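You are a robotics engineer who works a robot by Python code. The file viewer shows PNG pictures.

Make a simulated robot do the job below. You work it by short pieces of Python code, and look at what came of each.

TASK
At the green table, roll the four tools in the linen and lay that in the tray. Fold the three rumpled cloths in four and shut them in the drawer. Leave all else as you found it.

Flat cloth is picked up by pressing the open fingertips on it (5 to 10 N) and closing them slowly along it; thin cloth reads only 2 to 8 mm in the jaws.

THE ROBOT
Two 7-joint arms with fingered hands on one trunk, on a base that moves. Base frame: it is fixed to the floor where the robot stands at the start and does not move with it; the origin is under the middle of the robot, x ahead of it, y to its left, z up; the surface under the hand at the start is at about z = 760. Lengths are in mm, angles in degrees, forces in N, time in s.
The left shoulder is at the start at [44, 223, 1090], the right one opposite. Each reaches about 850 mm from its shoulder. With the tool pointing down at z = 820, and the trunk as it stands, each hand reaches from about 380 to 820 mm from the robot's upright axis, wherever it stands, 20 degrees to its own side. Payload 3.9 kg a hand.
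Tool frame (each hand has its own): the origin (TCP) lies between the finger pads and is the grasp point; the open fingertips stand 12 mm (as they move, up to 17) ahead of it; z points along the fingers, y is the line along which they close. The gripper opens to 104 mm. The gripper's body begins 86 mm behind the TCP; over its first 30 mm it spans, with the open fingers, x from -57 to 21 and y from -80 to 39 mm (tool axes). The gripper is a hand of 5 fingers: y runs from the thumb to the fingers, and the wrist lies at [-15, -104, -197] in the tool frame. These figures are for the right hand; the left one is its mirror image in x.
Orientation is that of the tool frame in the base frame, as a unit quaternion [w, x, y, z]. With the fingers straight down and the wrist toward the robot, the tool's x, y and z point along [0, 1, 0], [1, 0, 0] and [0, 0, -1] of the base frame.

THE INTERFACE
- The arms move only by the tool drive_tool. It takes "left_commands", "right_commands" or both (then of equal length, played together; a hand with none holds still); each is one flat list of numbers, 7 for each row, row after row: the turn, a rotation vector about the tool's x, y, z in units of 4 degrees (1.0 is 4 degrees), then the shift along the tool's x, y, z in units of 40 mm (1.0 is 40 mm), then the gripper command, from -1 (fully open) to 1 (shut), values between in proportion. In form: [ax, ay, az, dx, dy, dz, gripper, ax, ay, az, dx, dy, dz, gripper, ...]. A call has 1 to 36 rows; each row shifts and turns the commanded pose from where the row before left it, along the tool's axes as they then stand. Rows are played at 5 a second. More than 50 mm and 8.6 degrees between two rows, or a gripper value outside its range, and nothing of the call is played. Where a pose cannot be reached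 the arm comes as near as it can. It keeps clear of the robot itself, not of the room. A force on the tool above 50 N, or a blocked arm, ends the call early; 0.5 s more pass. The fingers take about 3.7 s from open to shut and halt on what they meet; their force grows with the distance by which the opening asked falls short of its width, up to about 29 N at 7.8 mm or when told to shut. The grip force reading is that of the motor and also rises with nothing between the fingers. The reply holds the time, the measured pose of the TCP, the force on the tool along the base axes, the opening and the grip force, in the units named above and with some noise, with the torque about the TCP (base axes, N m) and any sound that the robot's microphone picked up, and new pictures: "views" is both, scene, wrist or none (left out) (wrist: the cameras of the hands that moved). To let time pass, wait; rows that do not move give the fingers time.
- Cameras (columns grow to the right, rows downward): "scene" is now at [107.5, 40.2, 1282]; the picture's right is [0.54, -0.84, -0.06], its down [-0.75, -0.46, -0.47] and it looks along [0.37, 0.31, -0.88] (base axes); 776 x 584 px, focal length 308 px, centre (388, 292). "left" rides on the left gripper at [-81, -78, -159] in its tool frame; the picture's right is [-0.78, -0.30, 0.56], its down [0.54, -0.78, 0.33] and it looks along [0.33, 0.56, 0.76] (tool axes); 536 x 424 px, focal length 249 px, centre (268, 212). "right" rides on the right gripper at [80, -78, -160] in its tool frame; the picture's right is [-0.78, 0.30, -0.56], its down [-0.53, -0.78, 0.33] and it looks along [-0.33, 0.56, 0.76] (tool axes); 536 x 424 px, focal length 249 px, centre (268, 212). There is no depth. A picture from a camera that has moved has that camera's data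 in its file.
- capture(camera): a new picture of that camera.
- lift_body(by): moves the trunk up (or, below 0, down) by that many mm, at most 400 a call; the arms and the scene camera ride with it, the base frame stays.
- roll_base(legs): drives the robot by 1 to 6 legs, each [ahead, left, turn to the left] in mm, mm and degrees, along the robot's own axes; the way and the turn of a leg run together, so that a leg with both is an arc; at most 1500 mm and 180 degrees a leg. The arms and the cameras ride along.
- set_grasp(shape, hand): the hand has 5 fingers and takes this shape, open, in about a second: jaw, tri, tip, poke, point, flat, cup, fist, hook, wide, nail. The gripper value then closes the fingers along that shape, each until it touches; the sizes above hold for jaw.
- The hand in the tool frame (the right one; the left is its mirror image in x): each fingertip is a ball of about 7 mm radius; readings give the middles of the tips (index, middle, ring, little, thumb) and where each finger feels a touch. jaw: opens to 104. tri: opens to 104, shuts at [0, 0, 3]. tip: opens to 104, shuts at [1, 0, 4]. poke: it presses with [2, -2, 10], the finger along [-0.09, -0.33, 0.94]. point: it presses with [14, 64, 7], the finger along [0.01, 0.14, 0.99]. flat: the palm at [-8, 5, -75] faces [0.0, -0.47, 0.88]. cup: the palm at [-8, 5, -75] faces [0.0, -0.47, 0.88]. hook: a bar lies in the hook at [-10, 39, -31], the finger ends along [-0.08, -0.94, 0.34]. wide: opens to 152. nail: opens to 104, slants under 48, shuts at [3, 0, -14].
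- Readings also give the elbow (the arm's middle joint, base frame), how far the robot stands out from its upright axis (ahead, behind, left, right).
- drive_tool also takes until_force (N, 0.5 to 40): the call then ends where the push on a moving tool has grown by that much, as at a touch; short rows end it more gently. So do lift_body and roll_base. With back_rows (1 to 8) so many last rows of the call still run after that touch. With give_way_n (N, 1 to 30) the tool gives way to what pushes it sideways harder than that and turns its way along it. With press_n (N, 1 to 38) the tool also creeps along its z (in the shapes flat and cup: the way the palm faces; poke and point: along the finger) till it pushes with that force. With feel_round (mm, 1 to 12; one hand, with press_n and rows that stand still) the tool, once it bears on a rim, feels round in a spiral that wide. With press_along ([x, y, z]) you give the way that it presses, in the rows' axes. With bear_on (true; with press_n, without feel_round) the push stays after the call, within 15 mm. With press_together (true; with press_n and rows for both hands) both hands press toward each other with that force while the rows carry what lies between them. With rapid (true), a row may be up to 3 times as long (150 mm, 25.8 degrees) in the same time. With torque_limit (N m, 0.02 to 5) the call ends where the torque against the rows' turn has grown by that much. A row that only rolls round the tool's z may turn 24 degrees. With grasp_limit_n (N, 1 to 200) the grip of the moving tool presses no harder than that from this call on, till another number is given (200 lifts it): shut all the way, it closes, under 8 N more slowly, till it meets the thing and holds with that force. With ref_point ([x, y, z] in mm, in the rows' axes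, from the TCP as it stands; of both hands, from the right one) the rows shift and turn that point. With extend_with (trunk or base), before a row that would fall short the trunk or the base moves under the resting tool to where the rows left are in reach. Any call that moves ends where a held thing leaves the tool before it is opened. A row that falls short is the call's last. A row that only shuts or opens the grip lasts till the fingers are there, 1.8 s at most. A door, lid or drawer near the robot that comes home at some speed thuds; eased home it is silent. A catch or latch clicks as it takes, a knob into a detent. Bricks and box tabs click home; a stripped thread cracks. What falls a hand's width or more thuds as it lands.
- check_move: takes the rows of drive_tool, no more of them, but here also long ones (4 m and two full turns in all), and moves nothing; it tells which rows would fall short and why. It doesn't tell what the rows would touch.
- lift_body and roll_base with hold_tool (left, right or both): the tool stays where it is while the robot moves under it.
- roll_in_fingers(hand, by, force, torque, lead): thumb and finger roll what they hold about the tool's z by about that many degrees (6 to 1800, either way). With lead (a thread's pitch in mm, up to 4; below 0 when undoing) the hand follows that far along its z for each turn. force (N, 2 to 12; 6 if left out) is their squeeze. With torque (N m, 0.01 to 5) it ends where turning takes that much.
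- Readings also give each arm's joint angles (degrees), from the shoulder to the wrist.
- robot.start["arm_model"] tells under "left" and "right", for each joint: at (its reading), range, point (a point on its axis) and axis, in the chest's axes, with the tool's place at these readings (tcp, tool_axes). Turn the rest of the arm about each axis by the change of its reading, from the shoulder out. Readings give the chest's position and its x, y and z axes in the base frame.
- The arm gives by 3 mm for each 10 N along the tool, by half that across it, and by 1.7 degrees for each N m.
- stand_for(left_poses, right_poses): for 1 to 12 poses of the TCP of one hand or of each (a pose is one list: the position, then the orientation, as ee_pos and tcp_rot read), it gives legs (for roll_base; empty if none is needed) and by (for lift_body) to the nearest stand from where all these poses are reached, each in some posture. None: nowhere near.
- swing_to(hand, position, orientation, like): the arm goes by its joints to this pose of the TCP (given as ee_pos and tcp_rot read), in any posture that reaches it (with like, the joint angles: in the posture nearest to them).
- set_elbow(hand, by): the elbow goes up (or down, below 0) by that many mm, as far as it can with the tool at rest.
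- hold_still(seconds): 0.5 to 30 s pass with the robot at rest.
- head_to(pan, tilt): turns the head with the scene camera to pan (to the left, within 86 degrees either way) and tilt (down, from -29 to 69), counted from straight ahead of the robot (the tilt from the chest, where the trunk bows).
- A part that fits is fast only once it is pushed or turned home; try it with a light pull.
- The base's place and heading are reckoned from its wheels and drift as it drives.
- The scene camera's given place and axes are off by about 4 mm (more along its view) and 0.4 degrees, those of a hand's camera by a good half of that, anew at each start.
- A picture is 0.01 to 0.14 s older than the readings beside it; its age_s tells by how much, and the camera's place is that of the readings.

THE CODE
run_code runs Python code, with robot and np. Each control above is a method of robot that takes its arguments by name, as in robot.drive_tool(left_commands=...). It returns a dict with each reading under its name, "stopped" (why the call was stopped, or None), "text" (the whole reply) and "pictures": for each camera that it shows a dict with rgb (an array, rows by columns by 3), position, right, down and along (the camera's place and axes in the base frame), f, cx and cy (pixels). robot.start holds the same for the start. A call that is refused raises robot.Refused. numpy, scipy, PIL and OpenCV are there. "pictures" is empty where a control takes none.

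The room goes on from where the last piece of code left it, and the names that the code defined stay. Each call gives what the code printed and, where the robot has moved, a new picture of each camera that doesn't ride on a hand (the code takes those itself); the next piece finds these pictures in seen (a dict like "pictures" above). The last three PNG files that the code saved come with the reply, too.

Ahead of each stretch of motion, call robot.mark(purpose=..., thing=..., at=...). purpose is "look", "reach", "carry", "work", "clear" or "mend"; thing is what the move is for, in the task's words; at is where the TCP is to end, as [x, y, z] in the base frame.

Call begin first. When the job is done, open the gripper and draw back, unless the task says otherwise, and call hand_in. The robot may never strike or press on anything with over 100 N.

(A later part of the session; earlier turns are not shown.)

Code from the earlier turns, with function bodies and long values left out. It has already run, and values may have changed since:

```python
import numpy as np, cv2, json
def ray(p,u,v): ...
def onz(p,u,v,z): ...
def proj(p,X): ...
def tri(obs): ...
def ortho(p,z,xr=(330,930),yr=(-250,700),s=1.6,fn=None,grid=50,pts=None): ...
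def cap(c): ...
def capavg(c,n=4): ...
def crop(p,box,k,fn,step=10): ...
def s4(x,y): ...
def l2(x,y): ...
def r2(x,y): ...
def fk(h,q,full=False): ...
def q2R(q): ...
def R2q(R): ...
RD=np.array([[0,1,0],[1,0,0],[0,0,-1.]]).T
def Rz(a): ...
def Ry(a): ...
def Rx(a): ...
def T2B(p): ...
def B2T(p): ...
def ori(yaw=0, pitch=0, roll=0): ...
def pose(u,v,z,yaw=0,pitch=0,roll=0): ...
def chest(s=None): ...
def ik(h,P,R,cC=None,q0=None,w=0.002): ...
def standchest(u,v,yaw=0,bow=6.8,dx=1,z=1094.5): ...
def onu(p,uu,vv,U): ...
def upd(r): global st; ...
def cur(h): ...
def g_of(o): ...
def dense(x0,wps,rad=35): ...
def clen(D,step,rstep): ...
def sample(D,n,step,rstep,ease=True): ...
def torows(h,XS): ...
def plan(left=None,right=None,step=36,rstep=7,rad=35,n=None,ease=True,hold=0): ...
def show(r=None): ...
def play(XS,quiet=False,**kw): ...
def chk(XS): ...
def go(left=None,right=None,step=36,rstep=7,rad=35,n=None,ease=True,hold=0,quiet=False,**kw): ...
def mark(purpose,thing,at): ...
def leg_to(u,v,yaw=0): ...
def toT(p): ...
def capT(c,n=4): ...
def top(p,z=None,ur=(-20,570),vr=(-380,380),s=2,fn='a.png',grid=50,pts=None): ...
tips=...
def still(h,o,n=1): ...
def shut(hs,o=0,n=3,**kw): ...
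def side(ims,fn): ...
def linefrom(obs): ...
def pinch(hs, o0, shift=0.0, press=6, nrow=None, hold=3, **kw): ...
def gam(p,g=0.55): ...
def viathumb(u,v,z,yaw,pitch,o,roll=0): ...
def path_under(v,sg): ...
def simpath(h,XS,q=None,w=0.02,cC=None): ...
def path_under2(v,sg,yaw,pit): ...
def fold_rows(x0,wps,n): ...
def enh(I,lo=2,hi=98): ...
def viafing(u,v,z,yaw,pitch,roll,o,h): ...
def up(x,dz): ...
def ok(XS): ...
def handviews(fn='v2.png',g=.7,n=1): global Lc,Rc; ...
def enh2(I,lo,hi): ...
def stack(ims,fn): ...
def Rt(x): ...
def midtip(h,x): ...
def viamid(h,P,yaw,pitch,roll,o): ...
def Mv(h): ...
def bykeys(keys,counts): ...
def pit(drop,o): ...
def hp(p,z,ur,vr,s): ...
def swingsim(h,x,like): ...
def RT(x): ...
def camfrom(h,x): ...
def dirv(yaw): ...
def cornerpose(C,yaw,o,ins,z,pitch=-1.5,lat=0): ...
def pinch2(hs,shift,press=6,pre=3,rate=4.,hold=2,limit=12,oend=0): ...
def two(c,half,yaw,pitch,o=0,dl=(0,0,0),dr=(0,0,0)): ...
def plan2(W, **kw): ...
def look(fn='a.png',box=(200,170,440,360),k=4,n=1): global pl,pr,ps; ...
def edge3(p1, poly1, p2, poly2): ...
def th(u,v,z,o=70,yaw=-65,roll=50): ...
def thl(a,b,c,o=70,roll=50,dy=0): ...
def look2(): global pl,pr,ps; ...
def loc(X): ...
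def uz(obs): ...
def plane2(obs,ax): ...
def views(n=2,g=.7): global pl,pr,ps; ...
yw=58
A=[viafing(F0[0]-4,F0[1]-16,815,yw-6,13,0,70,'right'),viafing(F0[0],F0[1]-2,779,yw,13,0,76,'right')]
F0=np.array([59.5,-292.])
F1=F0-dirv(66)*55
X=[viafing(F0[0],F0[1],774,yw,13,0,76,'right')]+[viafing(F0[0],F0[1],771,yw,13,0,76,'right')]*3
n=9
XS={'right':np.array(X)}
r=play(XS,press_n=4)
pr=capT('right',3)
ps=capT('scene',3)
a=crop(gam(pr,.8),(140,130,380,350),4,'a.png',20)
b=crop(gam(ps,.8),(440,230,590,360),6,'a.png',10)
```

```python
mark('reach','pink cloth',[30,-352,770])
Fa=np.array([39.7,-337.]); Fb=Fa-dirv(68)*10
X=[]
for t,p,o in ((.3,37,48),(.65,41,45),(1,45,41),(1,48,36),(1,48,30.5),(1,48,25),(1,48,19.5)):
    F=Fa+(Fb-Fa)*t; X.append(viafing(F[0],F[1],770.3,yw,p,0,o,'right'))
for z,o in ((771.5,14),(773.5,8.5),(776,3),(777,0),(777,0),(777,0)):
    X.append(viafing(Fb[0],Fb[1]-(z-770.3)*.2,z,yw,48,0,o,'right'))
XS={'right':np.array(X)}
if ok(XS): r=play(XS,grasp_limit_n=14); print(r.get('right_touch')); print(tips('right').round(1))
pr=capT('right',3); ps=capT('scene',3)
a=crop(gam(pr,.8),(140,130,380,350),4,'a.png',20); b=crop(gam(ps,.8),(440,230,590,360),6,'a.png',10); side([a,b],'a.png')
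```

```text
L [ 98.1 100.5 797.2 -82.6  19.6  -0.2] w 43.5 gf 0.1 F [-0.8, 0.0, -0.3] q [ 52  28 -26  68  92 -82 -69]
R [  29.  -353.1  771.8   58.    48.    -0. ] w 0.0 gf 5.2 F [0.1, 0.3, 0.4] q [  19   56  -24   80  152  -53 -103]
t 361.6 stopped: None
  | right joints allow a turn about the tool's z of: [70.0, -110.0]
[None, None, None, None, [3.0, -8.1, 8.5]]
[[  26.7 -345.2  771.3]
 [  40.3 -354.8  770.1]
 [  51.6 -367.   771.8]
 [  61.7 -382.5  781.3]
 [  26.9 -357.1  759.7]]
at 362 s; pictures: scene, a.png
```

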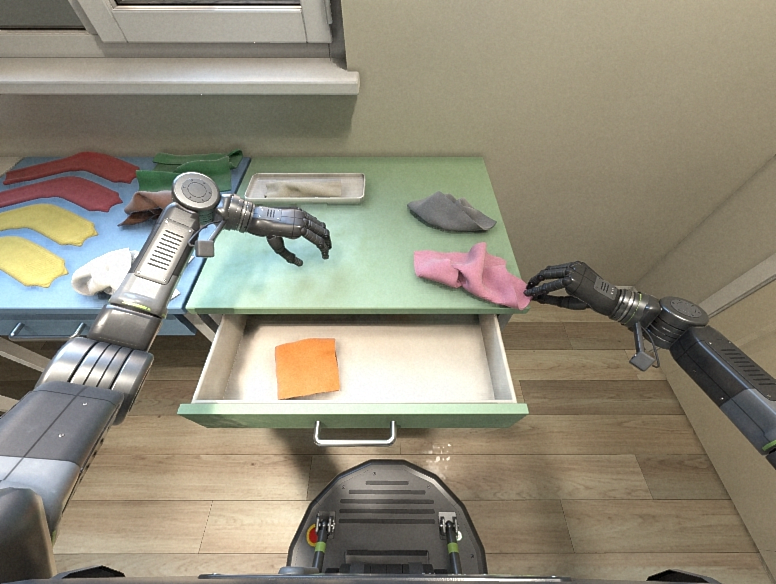

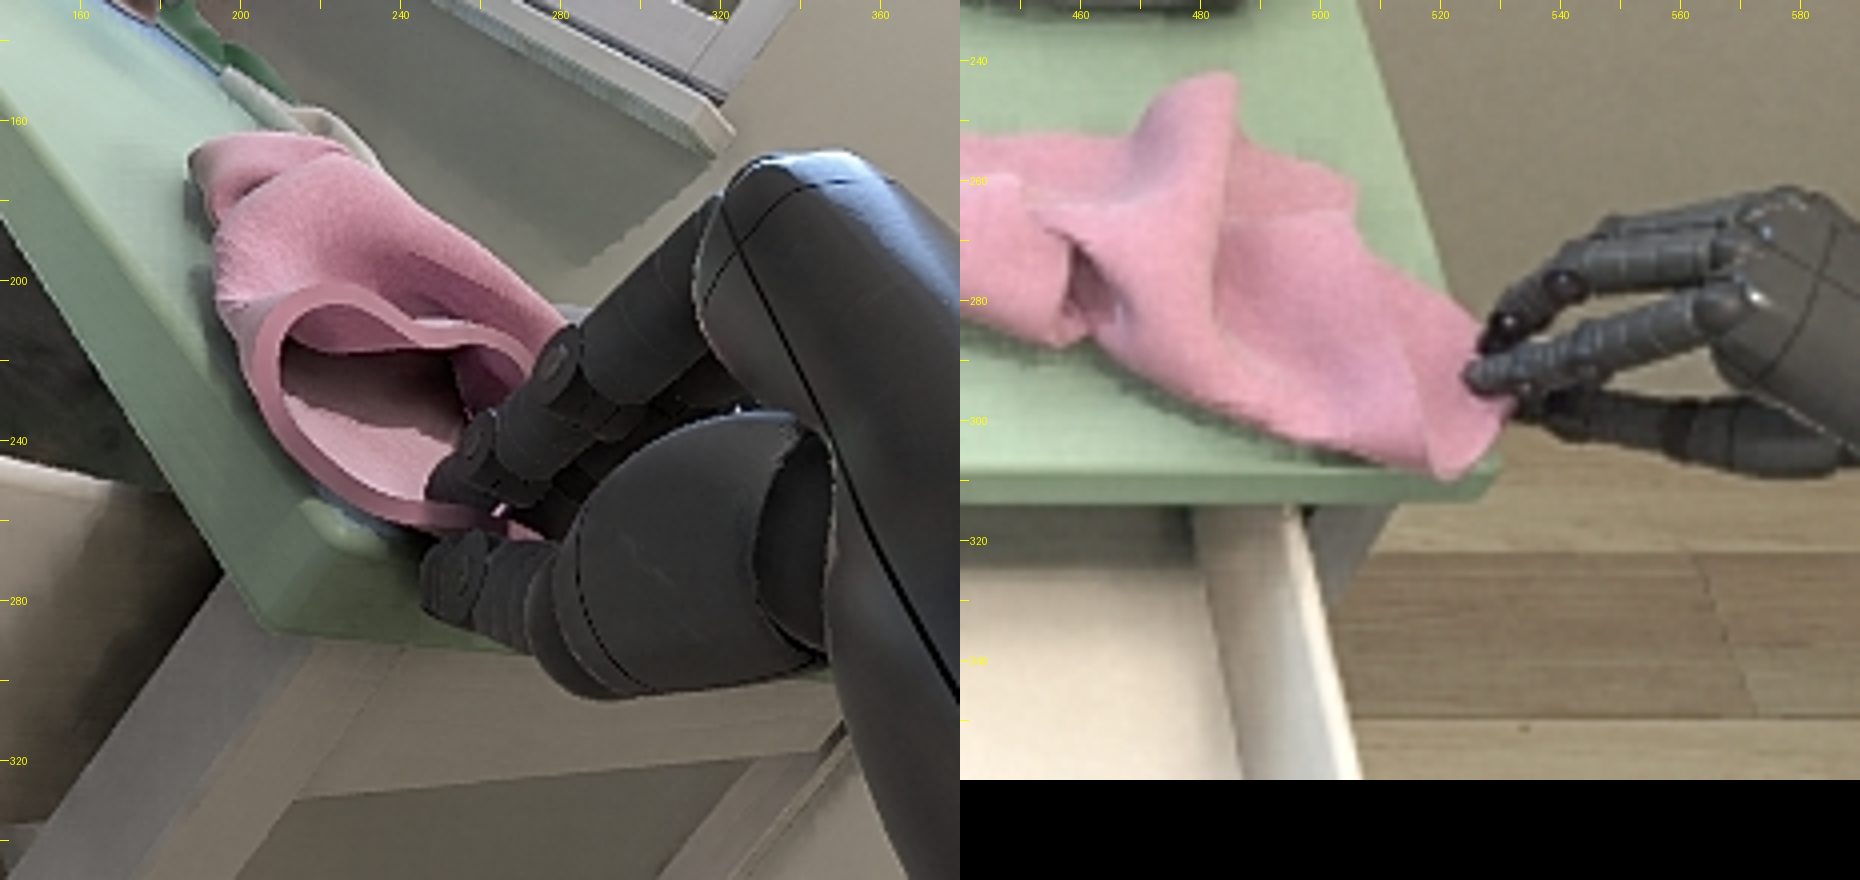

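```python
A=[[29,-356,790,57,44,0,0],[45,-335,840,52,28,0,0],[80,-260,930,30,12,0,0],[105,-160,1030,8,12,10,0],[110,-110,1085,0,15,15,0]]
Lw=[[90,120,830,-55,22,-18,44],[80,125,880,-10,10,-50,40]]
mark('carry','pink cloth',A[-1])
XS=plan(right=A,left=Lw,step=22,rstep=5)
print(len(XS['right']))
for x,(q,e) in list(zip(XS['left'],simpath('left',XS['left'])))[::5]: print(x.round(0),q,e)
if ok(XS): r=play(XS)
views(3); crop(gam(ps,.8),(300,60,600,340),4,'a.png',20)
```

```text
22
[ 98. 102. 800. -81.  20.  -1.  46.] [ 52  29 -26  69  92 -82 -67] 0.0
[ 92. 115. 821. -62.  21. -13.  45.] [ 48  32 -22  75  93 -77 -48] 0.0
[ 88. 121. 841. -45.  19. -25.  43.] [ 44  35 -19  81  92 -72 -28] 0.0
[ 84. 123. 861. -27.  15. -38.  42.] [ 40  37 -17  88  89 -67  -7] 0.0
[ 80. 125. 879. -11.  10. -49.  40.] [ 34  39 -12  96  85 -60  14] 0.0
L [ 79.6 125.3 879.9 -10.   10.4 -50. ] w 39.7 gf 0.1 F [-0.6, -0.1, -0.5] q [ 33  39 -12  98  84 -59  16]
R [ 110.5 -109.8 1084.8    0.1   15.1   14.9] w 0.0 gf 15.0 F [-0.1, 0.6, -1.1] q [ 92  27 -55 103  48 -89  65]
t 367.3 stopped: None
  | left joints allow a turn about the tool's z of: [110.0, -180.0] | right joints allow a turn about the tool's z of: [140.0, -150.0]
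at 370 s; pictures: scene, b.png, a.png
```

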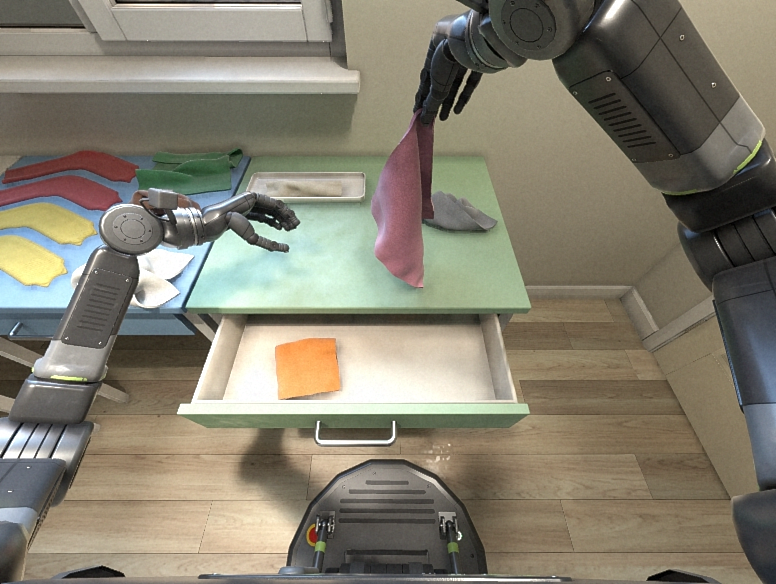

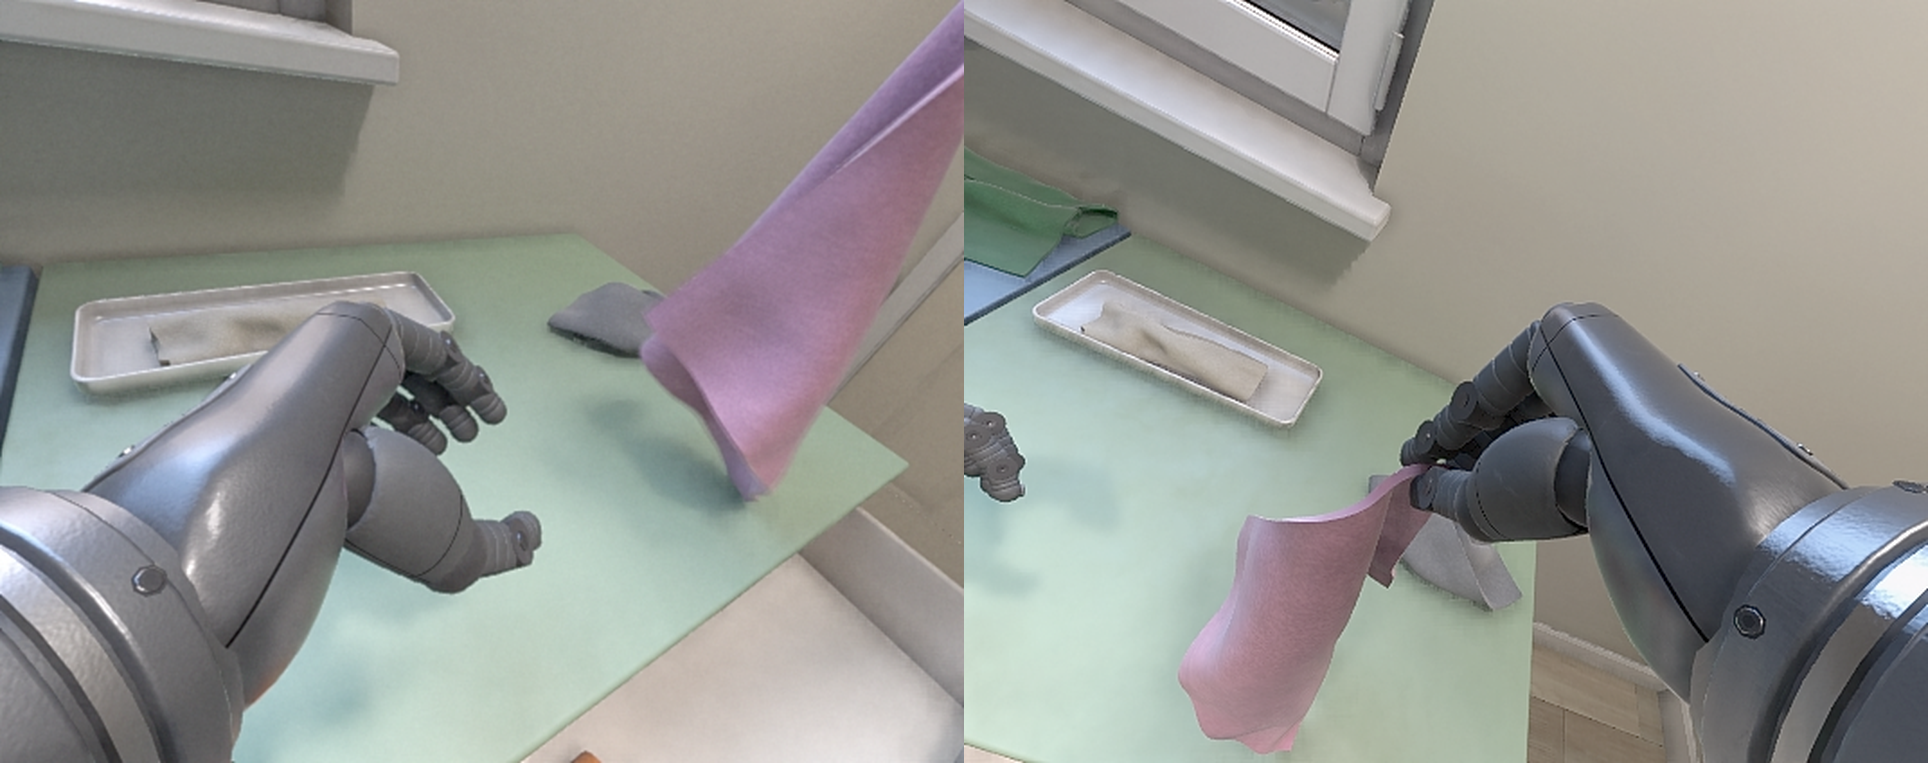

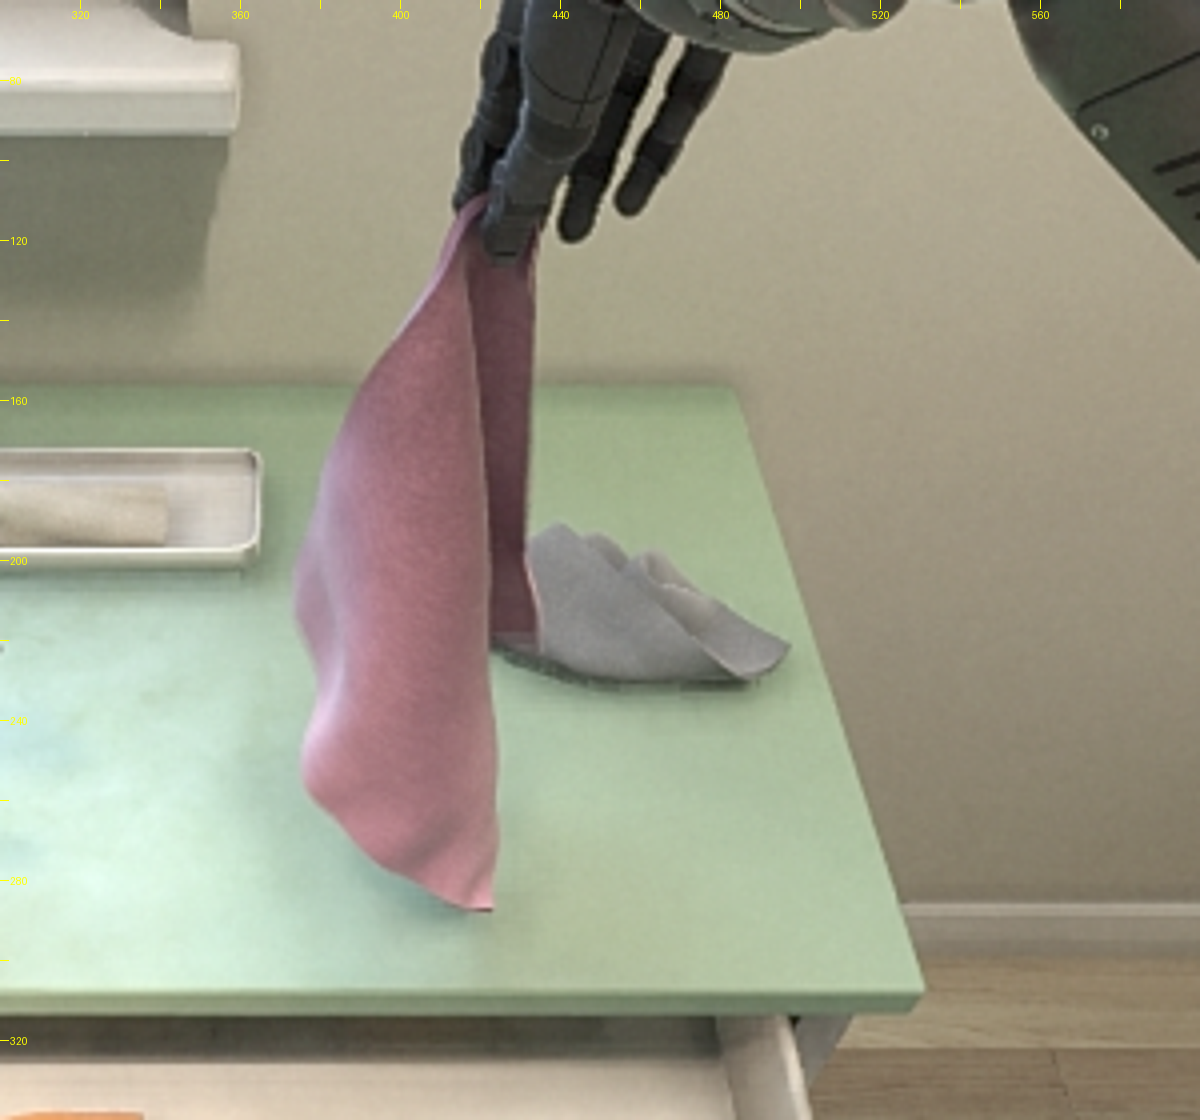

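```python
pl=capT('left',6); pr=capT('right',6); ps=capT('scene',6)
a=crop(gam(pl,.8),(340,60,500,300),4,'a.png',10); b=crop(gam(pr,.8),(110,240,270,424),5,'a.png',10); side([a,b],'a.png')
crop(gam(ps,.8),(355,100,455,300),5,'b.png',10)
```

```text
at 370 s; pictures: a.png, b.png
```

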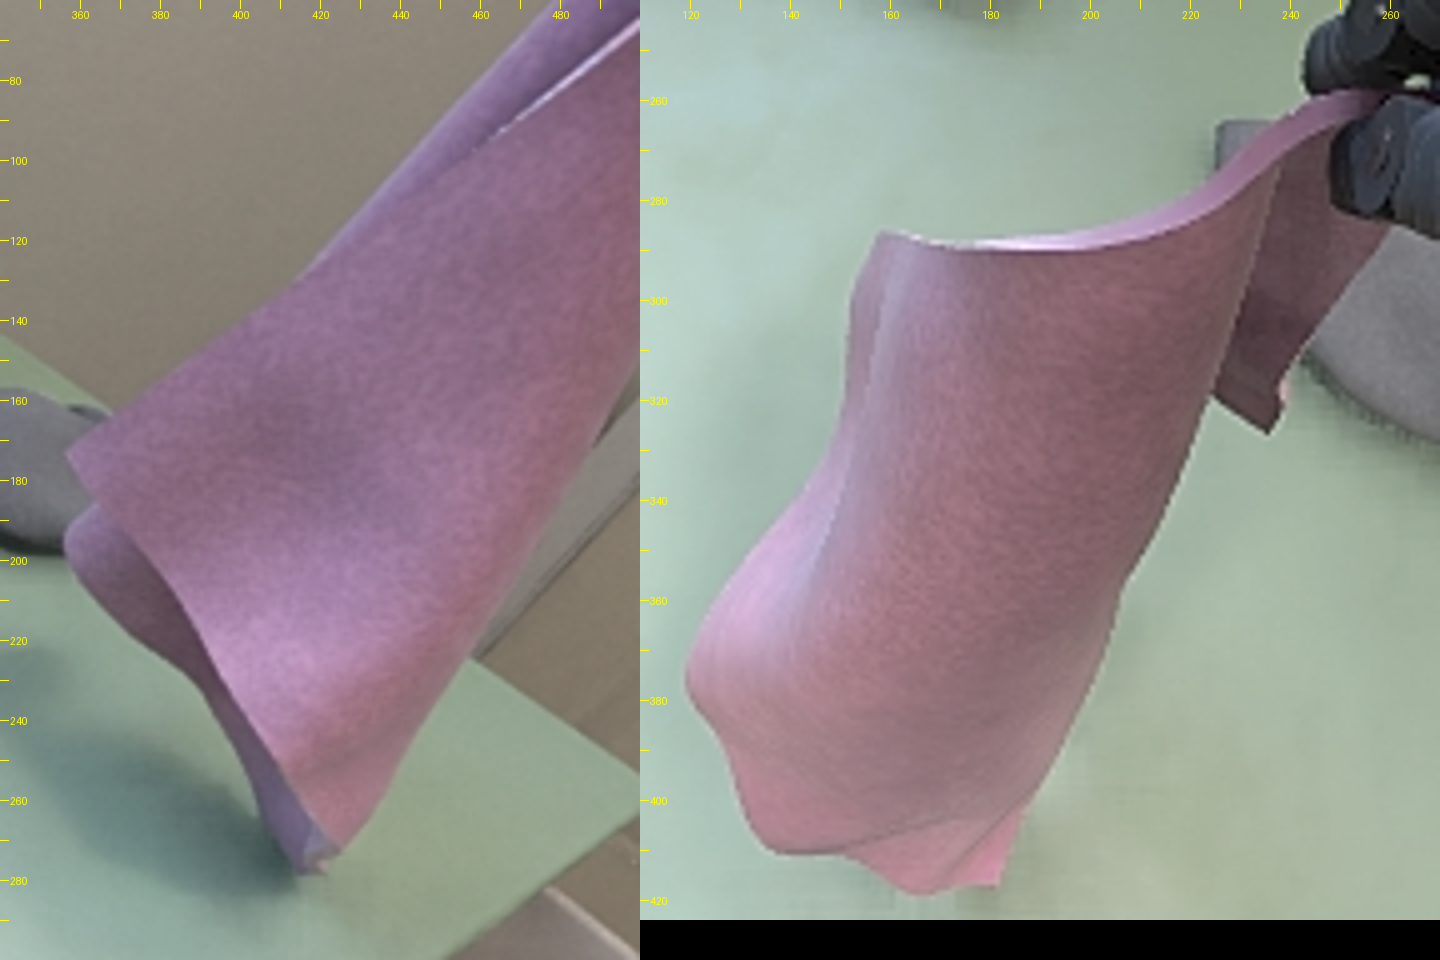

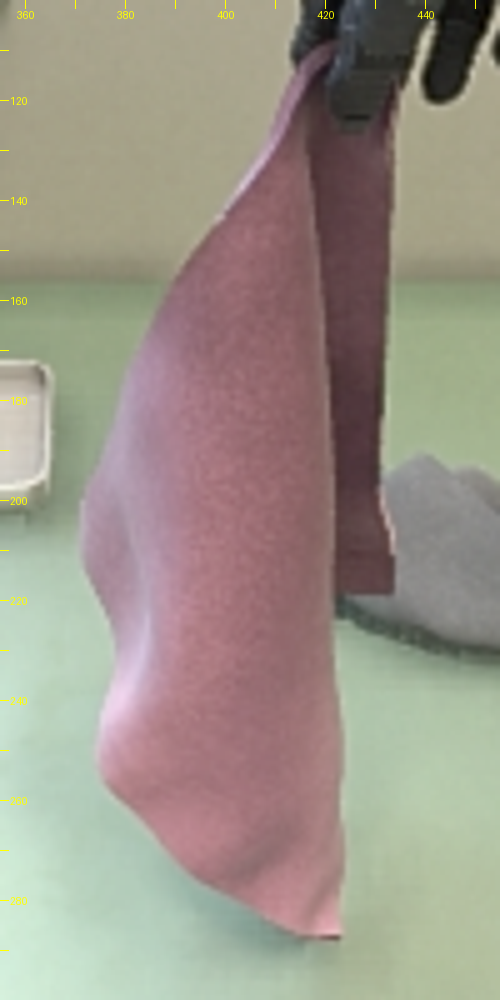

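```python
print('P2',tri([(pl,356.5,173),(pr,158,286.5)]),tri([(pl,356.5,173),(pr,158,286.5),(ps,371.7,200)]))
e1l=[(356.5,173),(367,164.5),(380,154.5),(395,144),(410,133),(425,121),(440,108),(465,93),(480,80),(499,65)]
e1r=[(158,286.5),(165,288),(175,289),(190,289),(205,287.5),(215,284.5),(225,278),(236,268),(246,260.5),(256,259)]
E1=edge3(pl,e1l,pr,e1r); print(E1)
e2l=[(356.5,173),(360,179),(364,185),(372,194),(381,204),(389,217),(398,232),(408,247),(416,261),(423,272)]
e2r=[(158,286.5),(153,297),(151,315),(149,332),(140,342),(127,358),(119,375),(126,388),(133,408),(150,411),(165,419),(182,417)]
e2s=[(371.7,200),(371.5,208),(375,217),(379,228),(377,238),(375,250),(376.5,256),(385,265),(393,275),(405,281),(415,287),(423,287)]
print(edge3(pl,e2l,pr,e2r)); print(edge3(pl,e2l,ps,e2s))
print('P4',tri([(pr,235.5,326.5),(ps,433.7,218.5)]),'P3',tri([(pr,182,417),(ps,423,287.3),(pl,421.5,278.5)]))
```

```text
P2 (array([144.7, -27. , 895.4]), [array([-0.5, -0.7]), array([-0.1,  0.7])]) (array([145.8, -27.3, 900. ]), [array([ 0.6, -4.5]), array([ 0.9, -1.4]), array([-0.5,  3.7])])
[[ 153.4  -41.5  887.2]
 [ 143.8  -39.4  905.1]
 [ 134.6  -39.3  923.3]
 [ 130.5  -49.3  937.4]
 [ 123.2  -51.9  953.3]
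 [ 114.9  -50.4  969.3]
 [ 104.9  -42.2  985.2]
 [  99.7  -54.9 1000.6]
 [  94.1  -53.7 1012.1]
 [  89.   -56.2 1024.2]]
[[ 143.6  -26.8  895.2]
 [ 136.   -27.3  891.5]
 [ 129.   -29.5  887.3]
 [ 117.8  -34.9  881.4]
 [ 104.8  -41.1  874.8]
 [  88.4  -40.4  868.6]
 [  69.7  -36.   863.9]
 [  52.4  -36.7  857.1]
 [  41.6  -54.8  837.7]
 [  38.8 -117.2  787.3]]
[[144.3 -27.8 894.8]
 [137.5 -29.6 890.3]
 [131.  -32.8 885.3]
 [119.  -37.5 879.8]
 [105.4 -42.3 874. ]
 [ 88.  -39.3 869.1]
 [ 69.8 -36.6 863.7]
 [ 52.6 -37.7 856.5]
 [ 41.7 -55.6 837.1]
 [ 31.6 -71.  821. ]]
P4 (array([ 153.3, -152.7,  855.9]), [array([0.9, 0.3]), array([-0.7,  0.1])]) P3 (array([  42.1, -133.6,  766.2]), [array([-1.9,  3.8]), array([0.2, 0.4]), array([-2.6, -3.2])])
at 370 s; pictures: none, as the robot has not moved
```

```python
A=[[135,-110,1102,55,15,15,0]]
Lw=[[92,45,932,-14,0,-80,44]]
mark('reach','pink cloth',Lw[-1])
XS=plan(right=A,left=Lw,step=22,rstep=5,hold=2)
print(len(XS['right']))
for h in XS:
    for x,(q,e) in list(zip(XS[h],simpath(h,XS[h])))[::4]: print(x.round(0),q,e)
if ok(XS): r=play(XS)
```

```text
15
[ 80. 122. 882. -10.  10. -51.  40.] [ 33  38 -12  96  85 -59  16] 0.0
[ 84.  94. 900. -12.   6. -62.  42.] [ 37  34 -12  92  91 -62  18] 0.0
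[ 89.  66. 918. -13.   3. -72.  43.] [ 39  29 -13  88  96 -63  21] 0.0
[ 92.  45. 932. -14.   0. -80.  44.] [ 40  26 -13  85  99 -63  24] 0.0
[ 112. -110. 1086.    3.   15.   15.    0.] [ 91  27 -54 102  50 -87  62] 0.0
[ 120. -110. 1092.   22.   15.   15.    0.] [ 89  29 -49  94  65 -77  38] 0.0
[ 129. -110. 1097.   41.   15.   15.    0.] [ 89  26 -45  80  81 -76  10] 0.0
[ 135. -110. 1102.   55.   15.   15.    0.] [ 92  21 -42  66  91 -82 -11] 0.0
L [ 92.5  44.2 932.2 -13.9  -0.5 -80.2] w 42.1 gf 0.1 F [-0.9, -0.3, -0.6] q [ 40  26 -13  86  98 -63  25]
R [ 134.9 -110.  1101.5   54.6   14.9   15.3] w 0.0 gf 13.7 F [-0.6, 0.5, -1.2] q [ 92  21 -42  66  91 -82 -10]
t 373.4 stopped: None
  | left joints allow a turn about the tool's z of: [90.0, -130.0] | right joints allow a turn about the tool's z of: [140.0, -40.0]
at 374 s; pictures: scene
```

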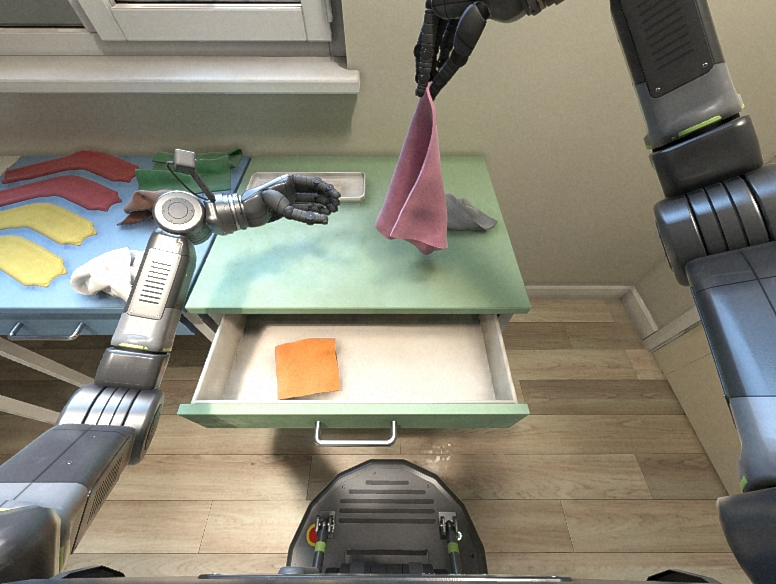

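```python
views(3); crop(gam(ps,.8),(280,60,540,340),4,'a.png',20)
```

```text
at 375 s; pictures: b.png, a.png
```

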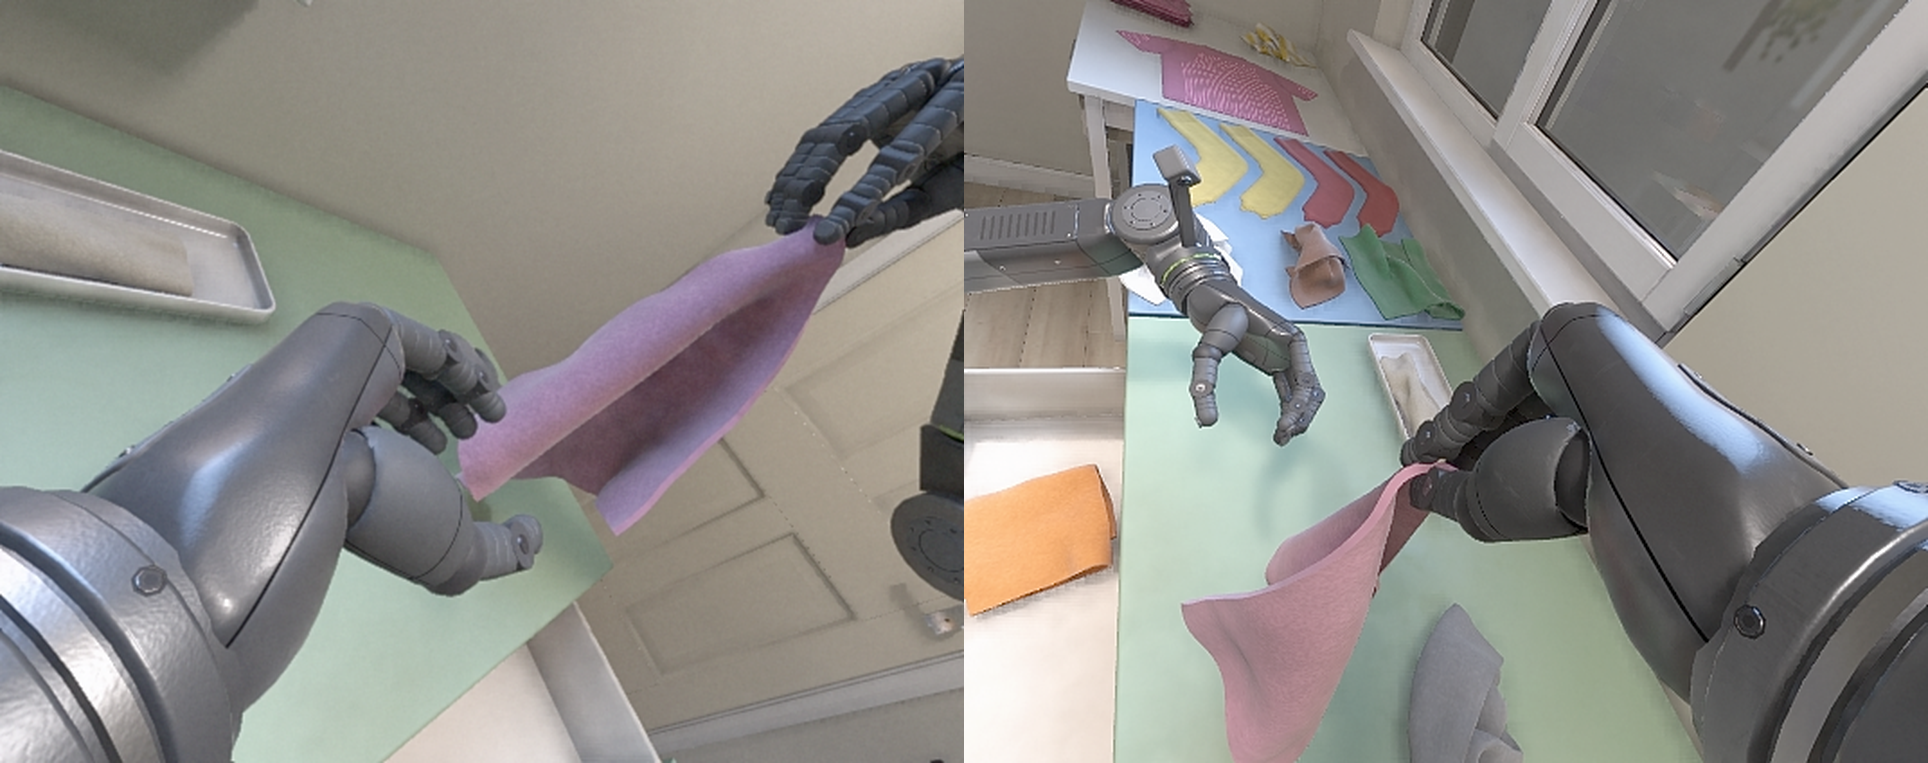

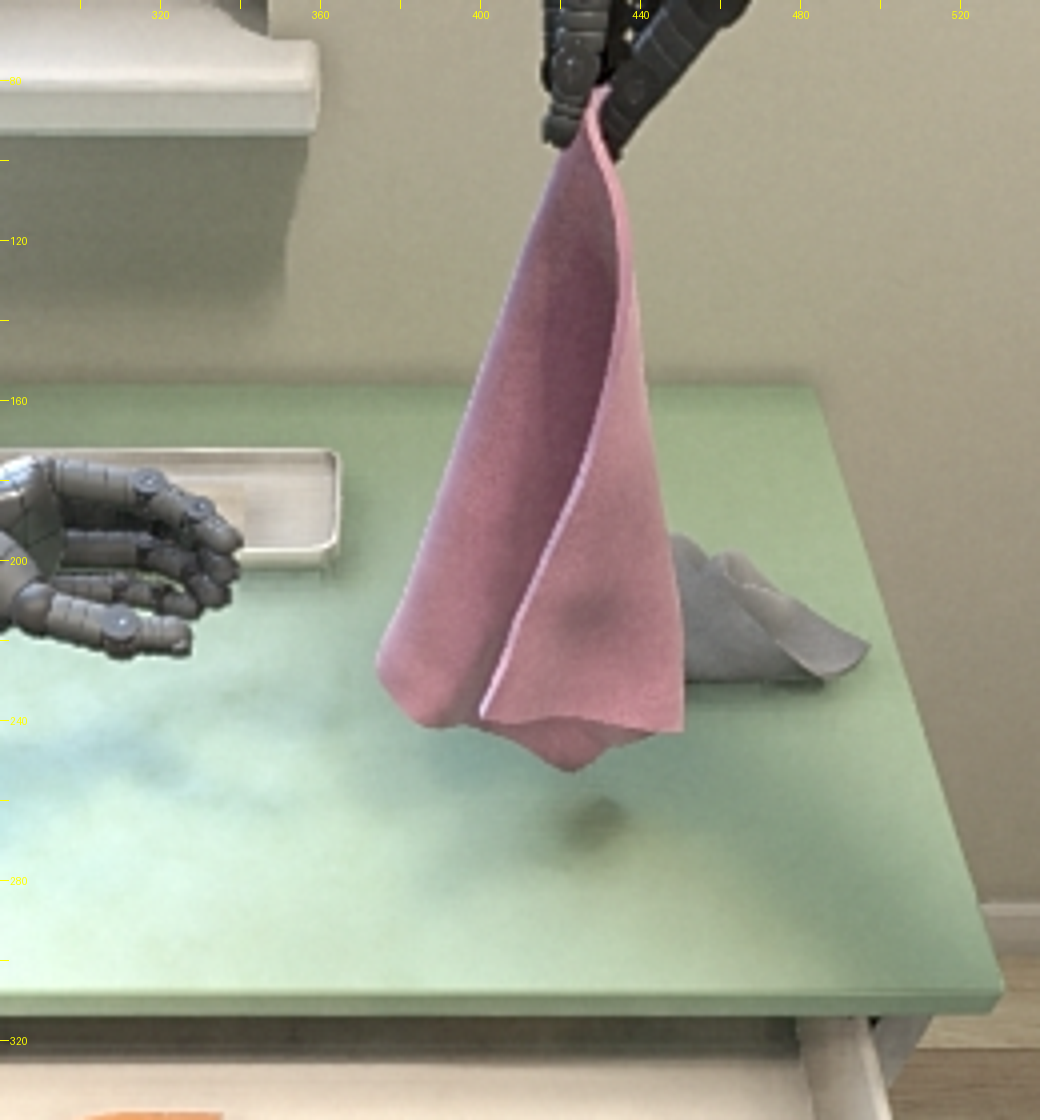

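```python
pl=capT('left',5); pr=capT('right',5); ps=capT('scene',5); PR1=pr
a=crop(gam(pl,.8),(290,190,440,320),5,'a.png',10); b=crop(gam(pr,.8),(105,280,235,424),5,'a.png',10); c=crop(gam(ps,.8),(385,170,460,260),6,'a.png',10); side([a,b,c],'a.png')
crop(gam(pr,.7),(0,245,100,355),9,'b.png',10)
```

```text
at 375 s; pictures: a.png, b.png
```

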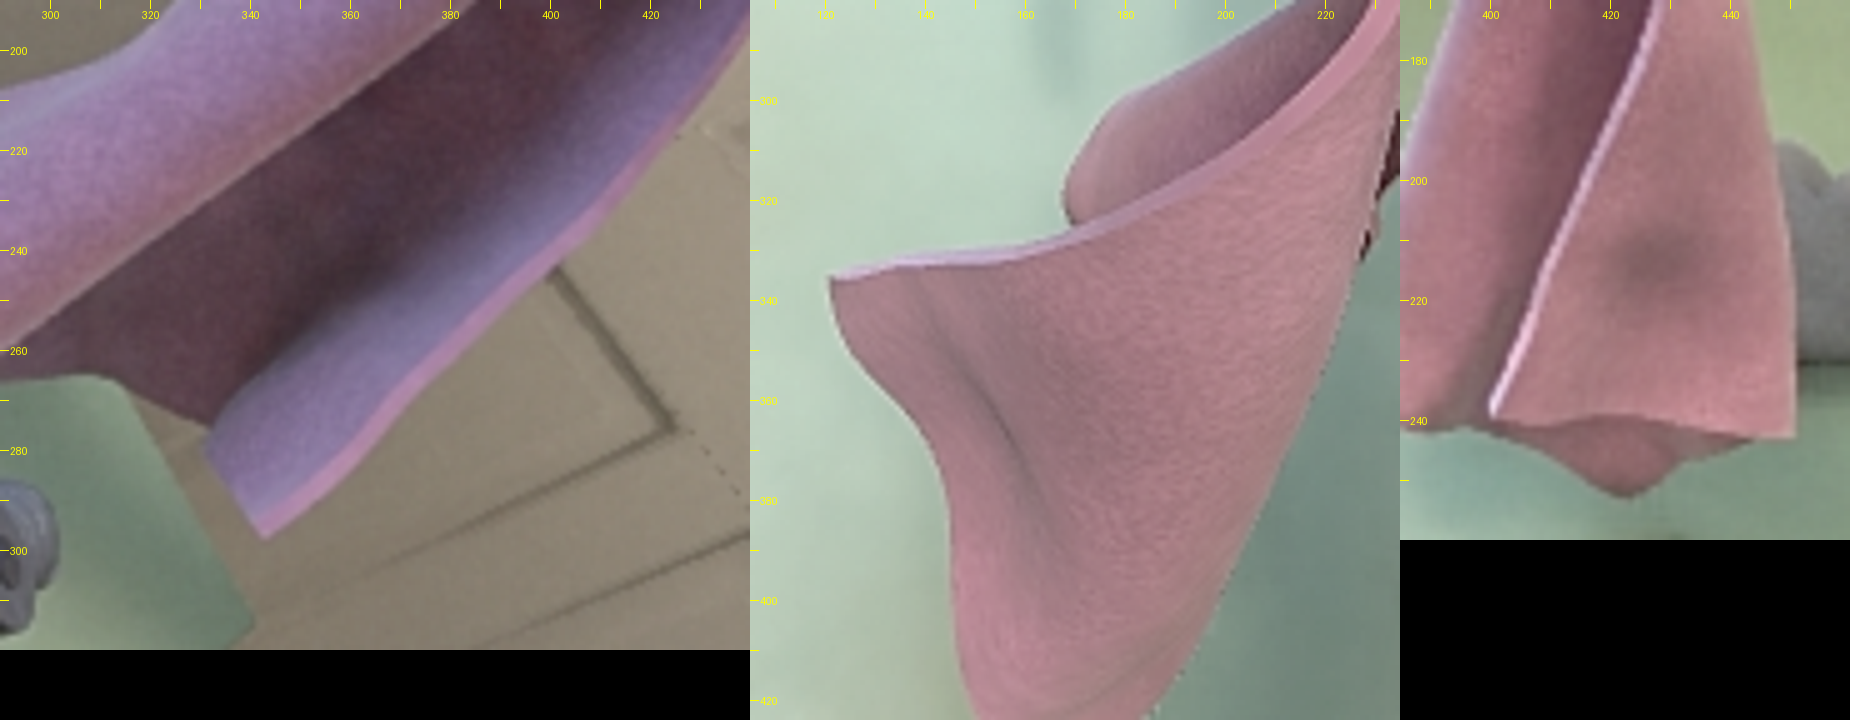

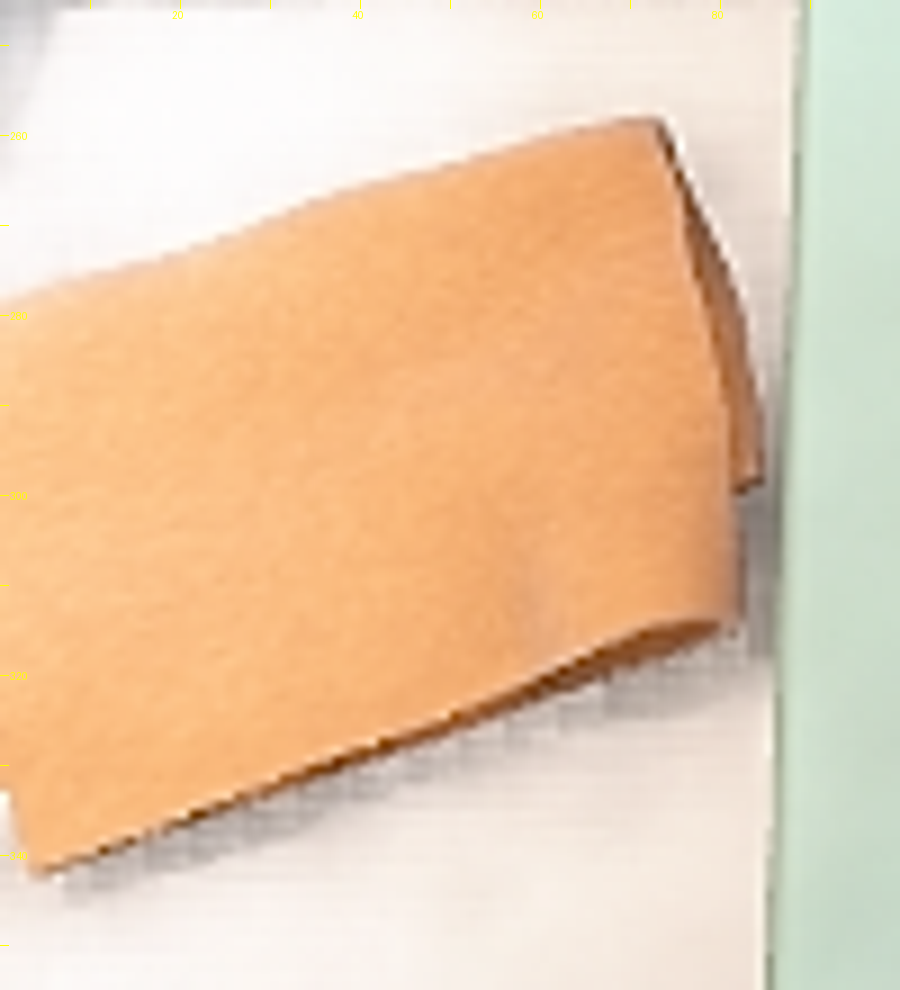

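```python
print('orange',onz(pr,84.5,298.5,634),onz(pr,82,314,645),onz(pr,3.5,342,634),onz(pr,73,258,655))
print('P2',tri([(pl,342,296),(pr,121,335.5)]),tri([(pl,342,296),(pr,121,335.5),(ps,400.5,238.7)]))
e1l=[(342,296),(352,288),(361,279),(370,269),(382,257),(395,245),(408,234),(423,215),(437,194)]
e1r=[(121,335.5),(135,332),(155,330.5),(170,326.5),(185,320),(200,311.5),(215,300),(225,290),(232,280)]
e1s=[(400.5,238.7),(406,226),(410,214),(417,198),(423,184),(427.5,170)]
E1=edge3(pl,e1l,pr,e1r); print(E1); print(edge3(pl,e1l,ps,e1s))
e2r=[(121,335.5),(122,343),(125,351),(131,357),(138,365),(143,374),(145,386),(145,400),(147,415),(150,423)]
e2s=[(400.5,239.5),(405,240.5),(412,241),(421,239),(430,240),(440,242),(450.5,242.5)]
E2=edge3(pr,e2r,ps,e2s); print(E2)
print(edge3(pr,e2r[:4],pl,[(342,297),(337,289),(331,279),(332,276)]))
```

```text
orange [-15.2  95.2 634. ] [-17.2  58.1 645. ] [-127.8   38.8  634. ] [-37.5 184.7 655. ]
P2 (array([ 42.3, -82.6, 909.2]), [array([-0.5, -0.9]), array([-1.1,  0.2])]) (array([ 42.3, -82. , 909.3]), [array([-0.6, -0.9]), array([-1.1, -0.3]), array([0.3, 0. ])])
[[  42.3  -82.6  909.2]
 [  43.6  -86.9  923.1]
 [  47.5  -91.   936.5]
 [  52.2  -95.2  950.3]
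 [  57.2 -101.1  967.7]
 [  61.6 -107.6  985.6]
 [  64.9 -113.6 1002.7]
 [  74.6 -120.8 1026.2]
 [  86.3 -124.6 1050. ]]
[[  41.4  -81.3  910. ]
 [  43.6  -85.8  923.5]
 [  47.3  -90.4  936.6]
 [  51.9  -94.4  950.4]
 [  57.  -100.7  967.7]
 [  61.4 -107.1  985.6]
 [  65.  -113.  1002.8]
 [  72.8 -118.1 1023.9]
 [  76.5 -116.3 1036.7]]
[[  43.4  -81.8  906.3]
 [  44.2  -89.2  903.2]
 [  46.9  -97.7  899.6]
 [  52.7 -104.3  893.7]
 [  59.5 -113.8  889.7]
 [  64.1 -123.9  886.1]
 [  65.4 -136.1  883. ]
 [  64.6 -149.   880.4]
 [  65.8 -162.7  876.9]
 [  68.2 -170.7  873.9]]
[[  43.3  -82.4  908.5]
 [  44.1  -89.8  905.1]
 [  46.9  -98.   901.2]
 [  52.5 -105.2  897.7]]
at 375 s; pictures: none, as the robot has not moved
```

```python
print('flute',tri([(pr,168,318),(ps,375,226)]))
def at_pinch(G,yaw,pitch,roll,o,h,back=0):
    R=Rz(yaw)@Ry(-pitch)@Rx(roll)@RD
    P=np.array(G,float)-R@np.array([(2 if h=='left' else -2),0,3.5+back]); return [P[0],P[1],P[2],yaw,pitch,roll,o]
G=np.array([51,-104,918.])
Lw=[at_pinch(G+[-3,0,0],16,0,-82,38,'left',60),at_pinch(G,20,0,-82,32,'left',0)]
mark('reach','pink cloth',Lw[-1])
XS=plan(left=Lw,step=20,rstep=6,rad=25)
print(len(XS['left']))
if ok(XS): r=play(XS)
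views(2); crop(gam(ps,.8),(320,150,480,280),7,'a.png',10)
```

```text
flute (array([105.7, -48. , 871.2]), [array([  2.1, -10.9]), array([6.8, 3.3])])
11
L [  50.6 -100.2  920.4   20.     0.1  -82. ] w 31.1 gf 0.0 F [-0.6, -0.2, -0.4] q [ 20   7 -28 117  12 -41  88]
R [ 135.  -111.2 1101.2   54.6   14.9   15.3] w 0.0 gf 14.6 F [-0.2, 0.5, -1.2] q [ 92  21 -42  66  91 -82 -10]
t 378.8 stopped: None
  | left joints allow a turn about the tool's z of: [330.0, -60.0]
at 379 s; pictures: scene, b.png, a.png
```

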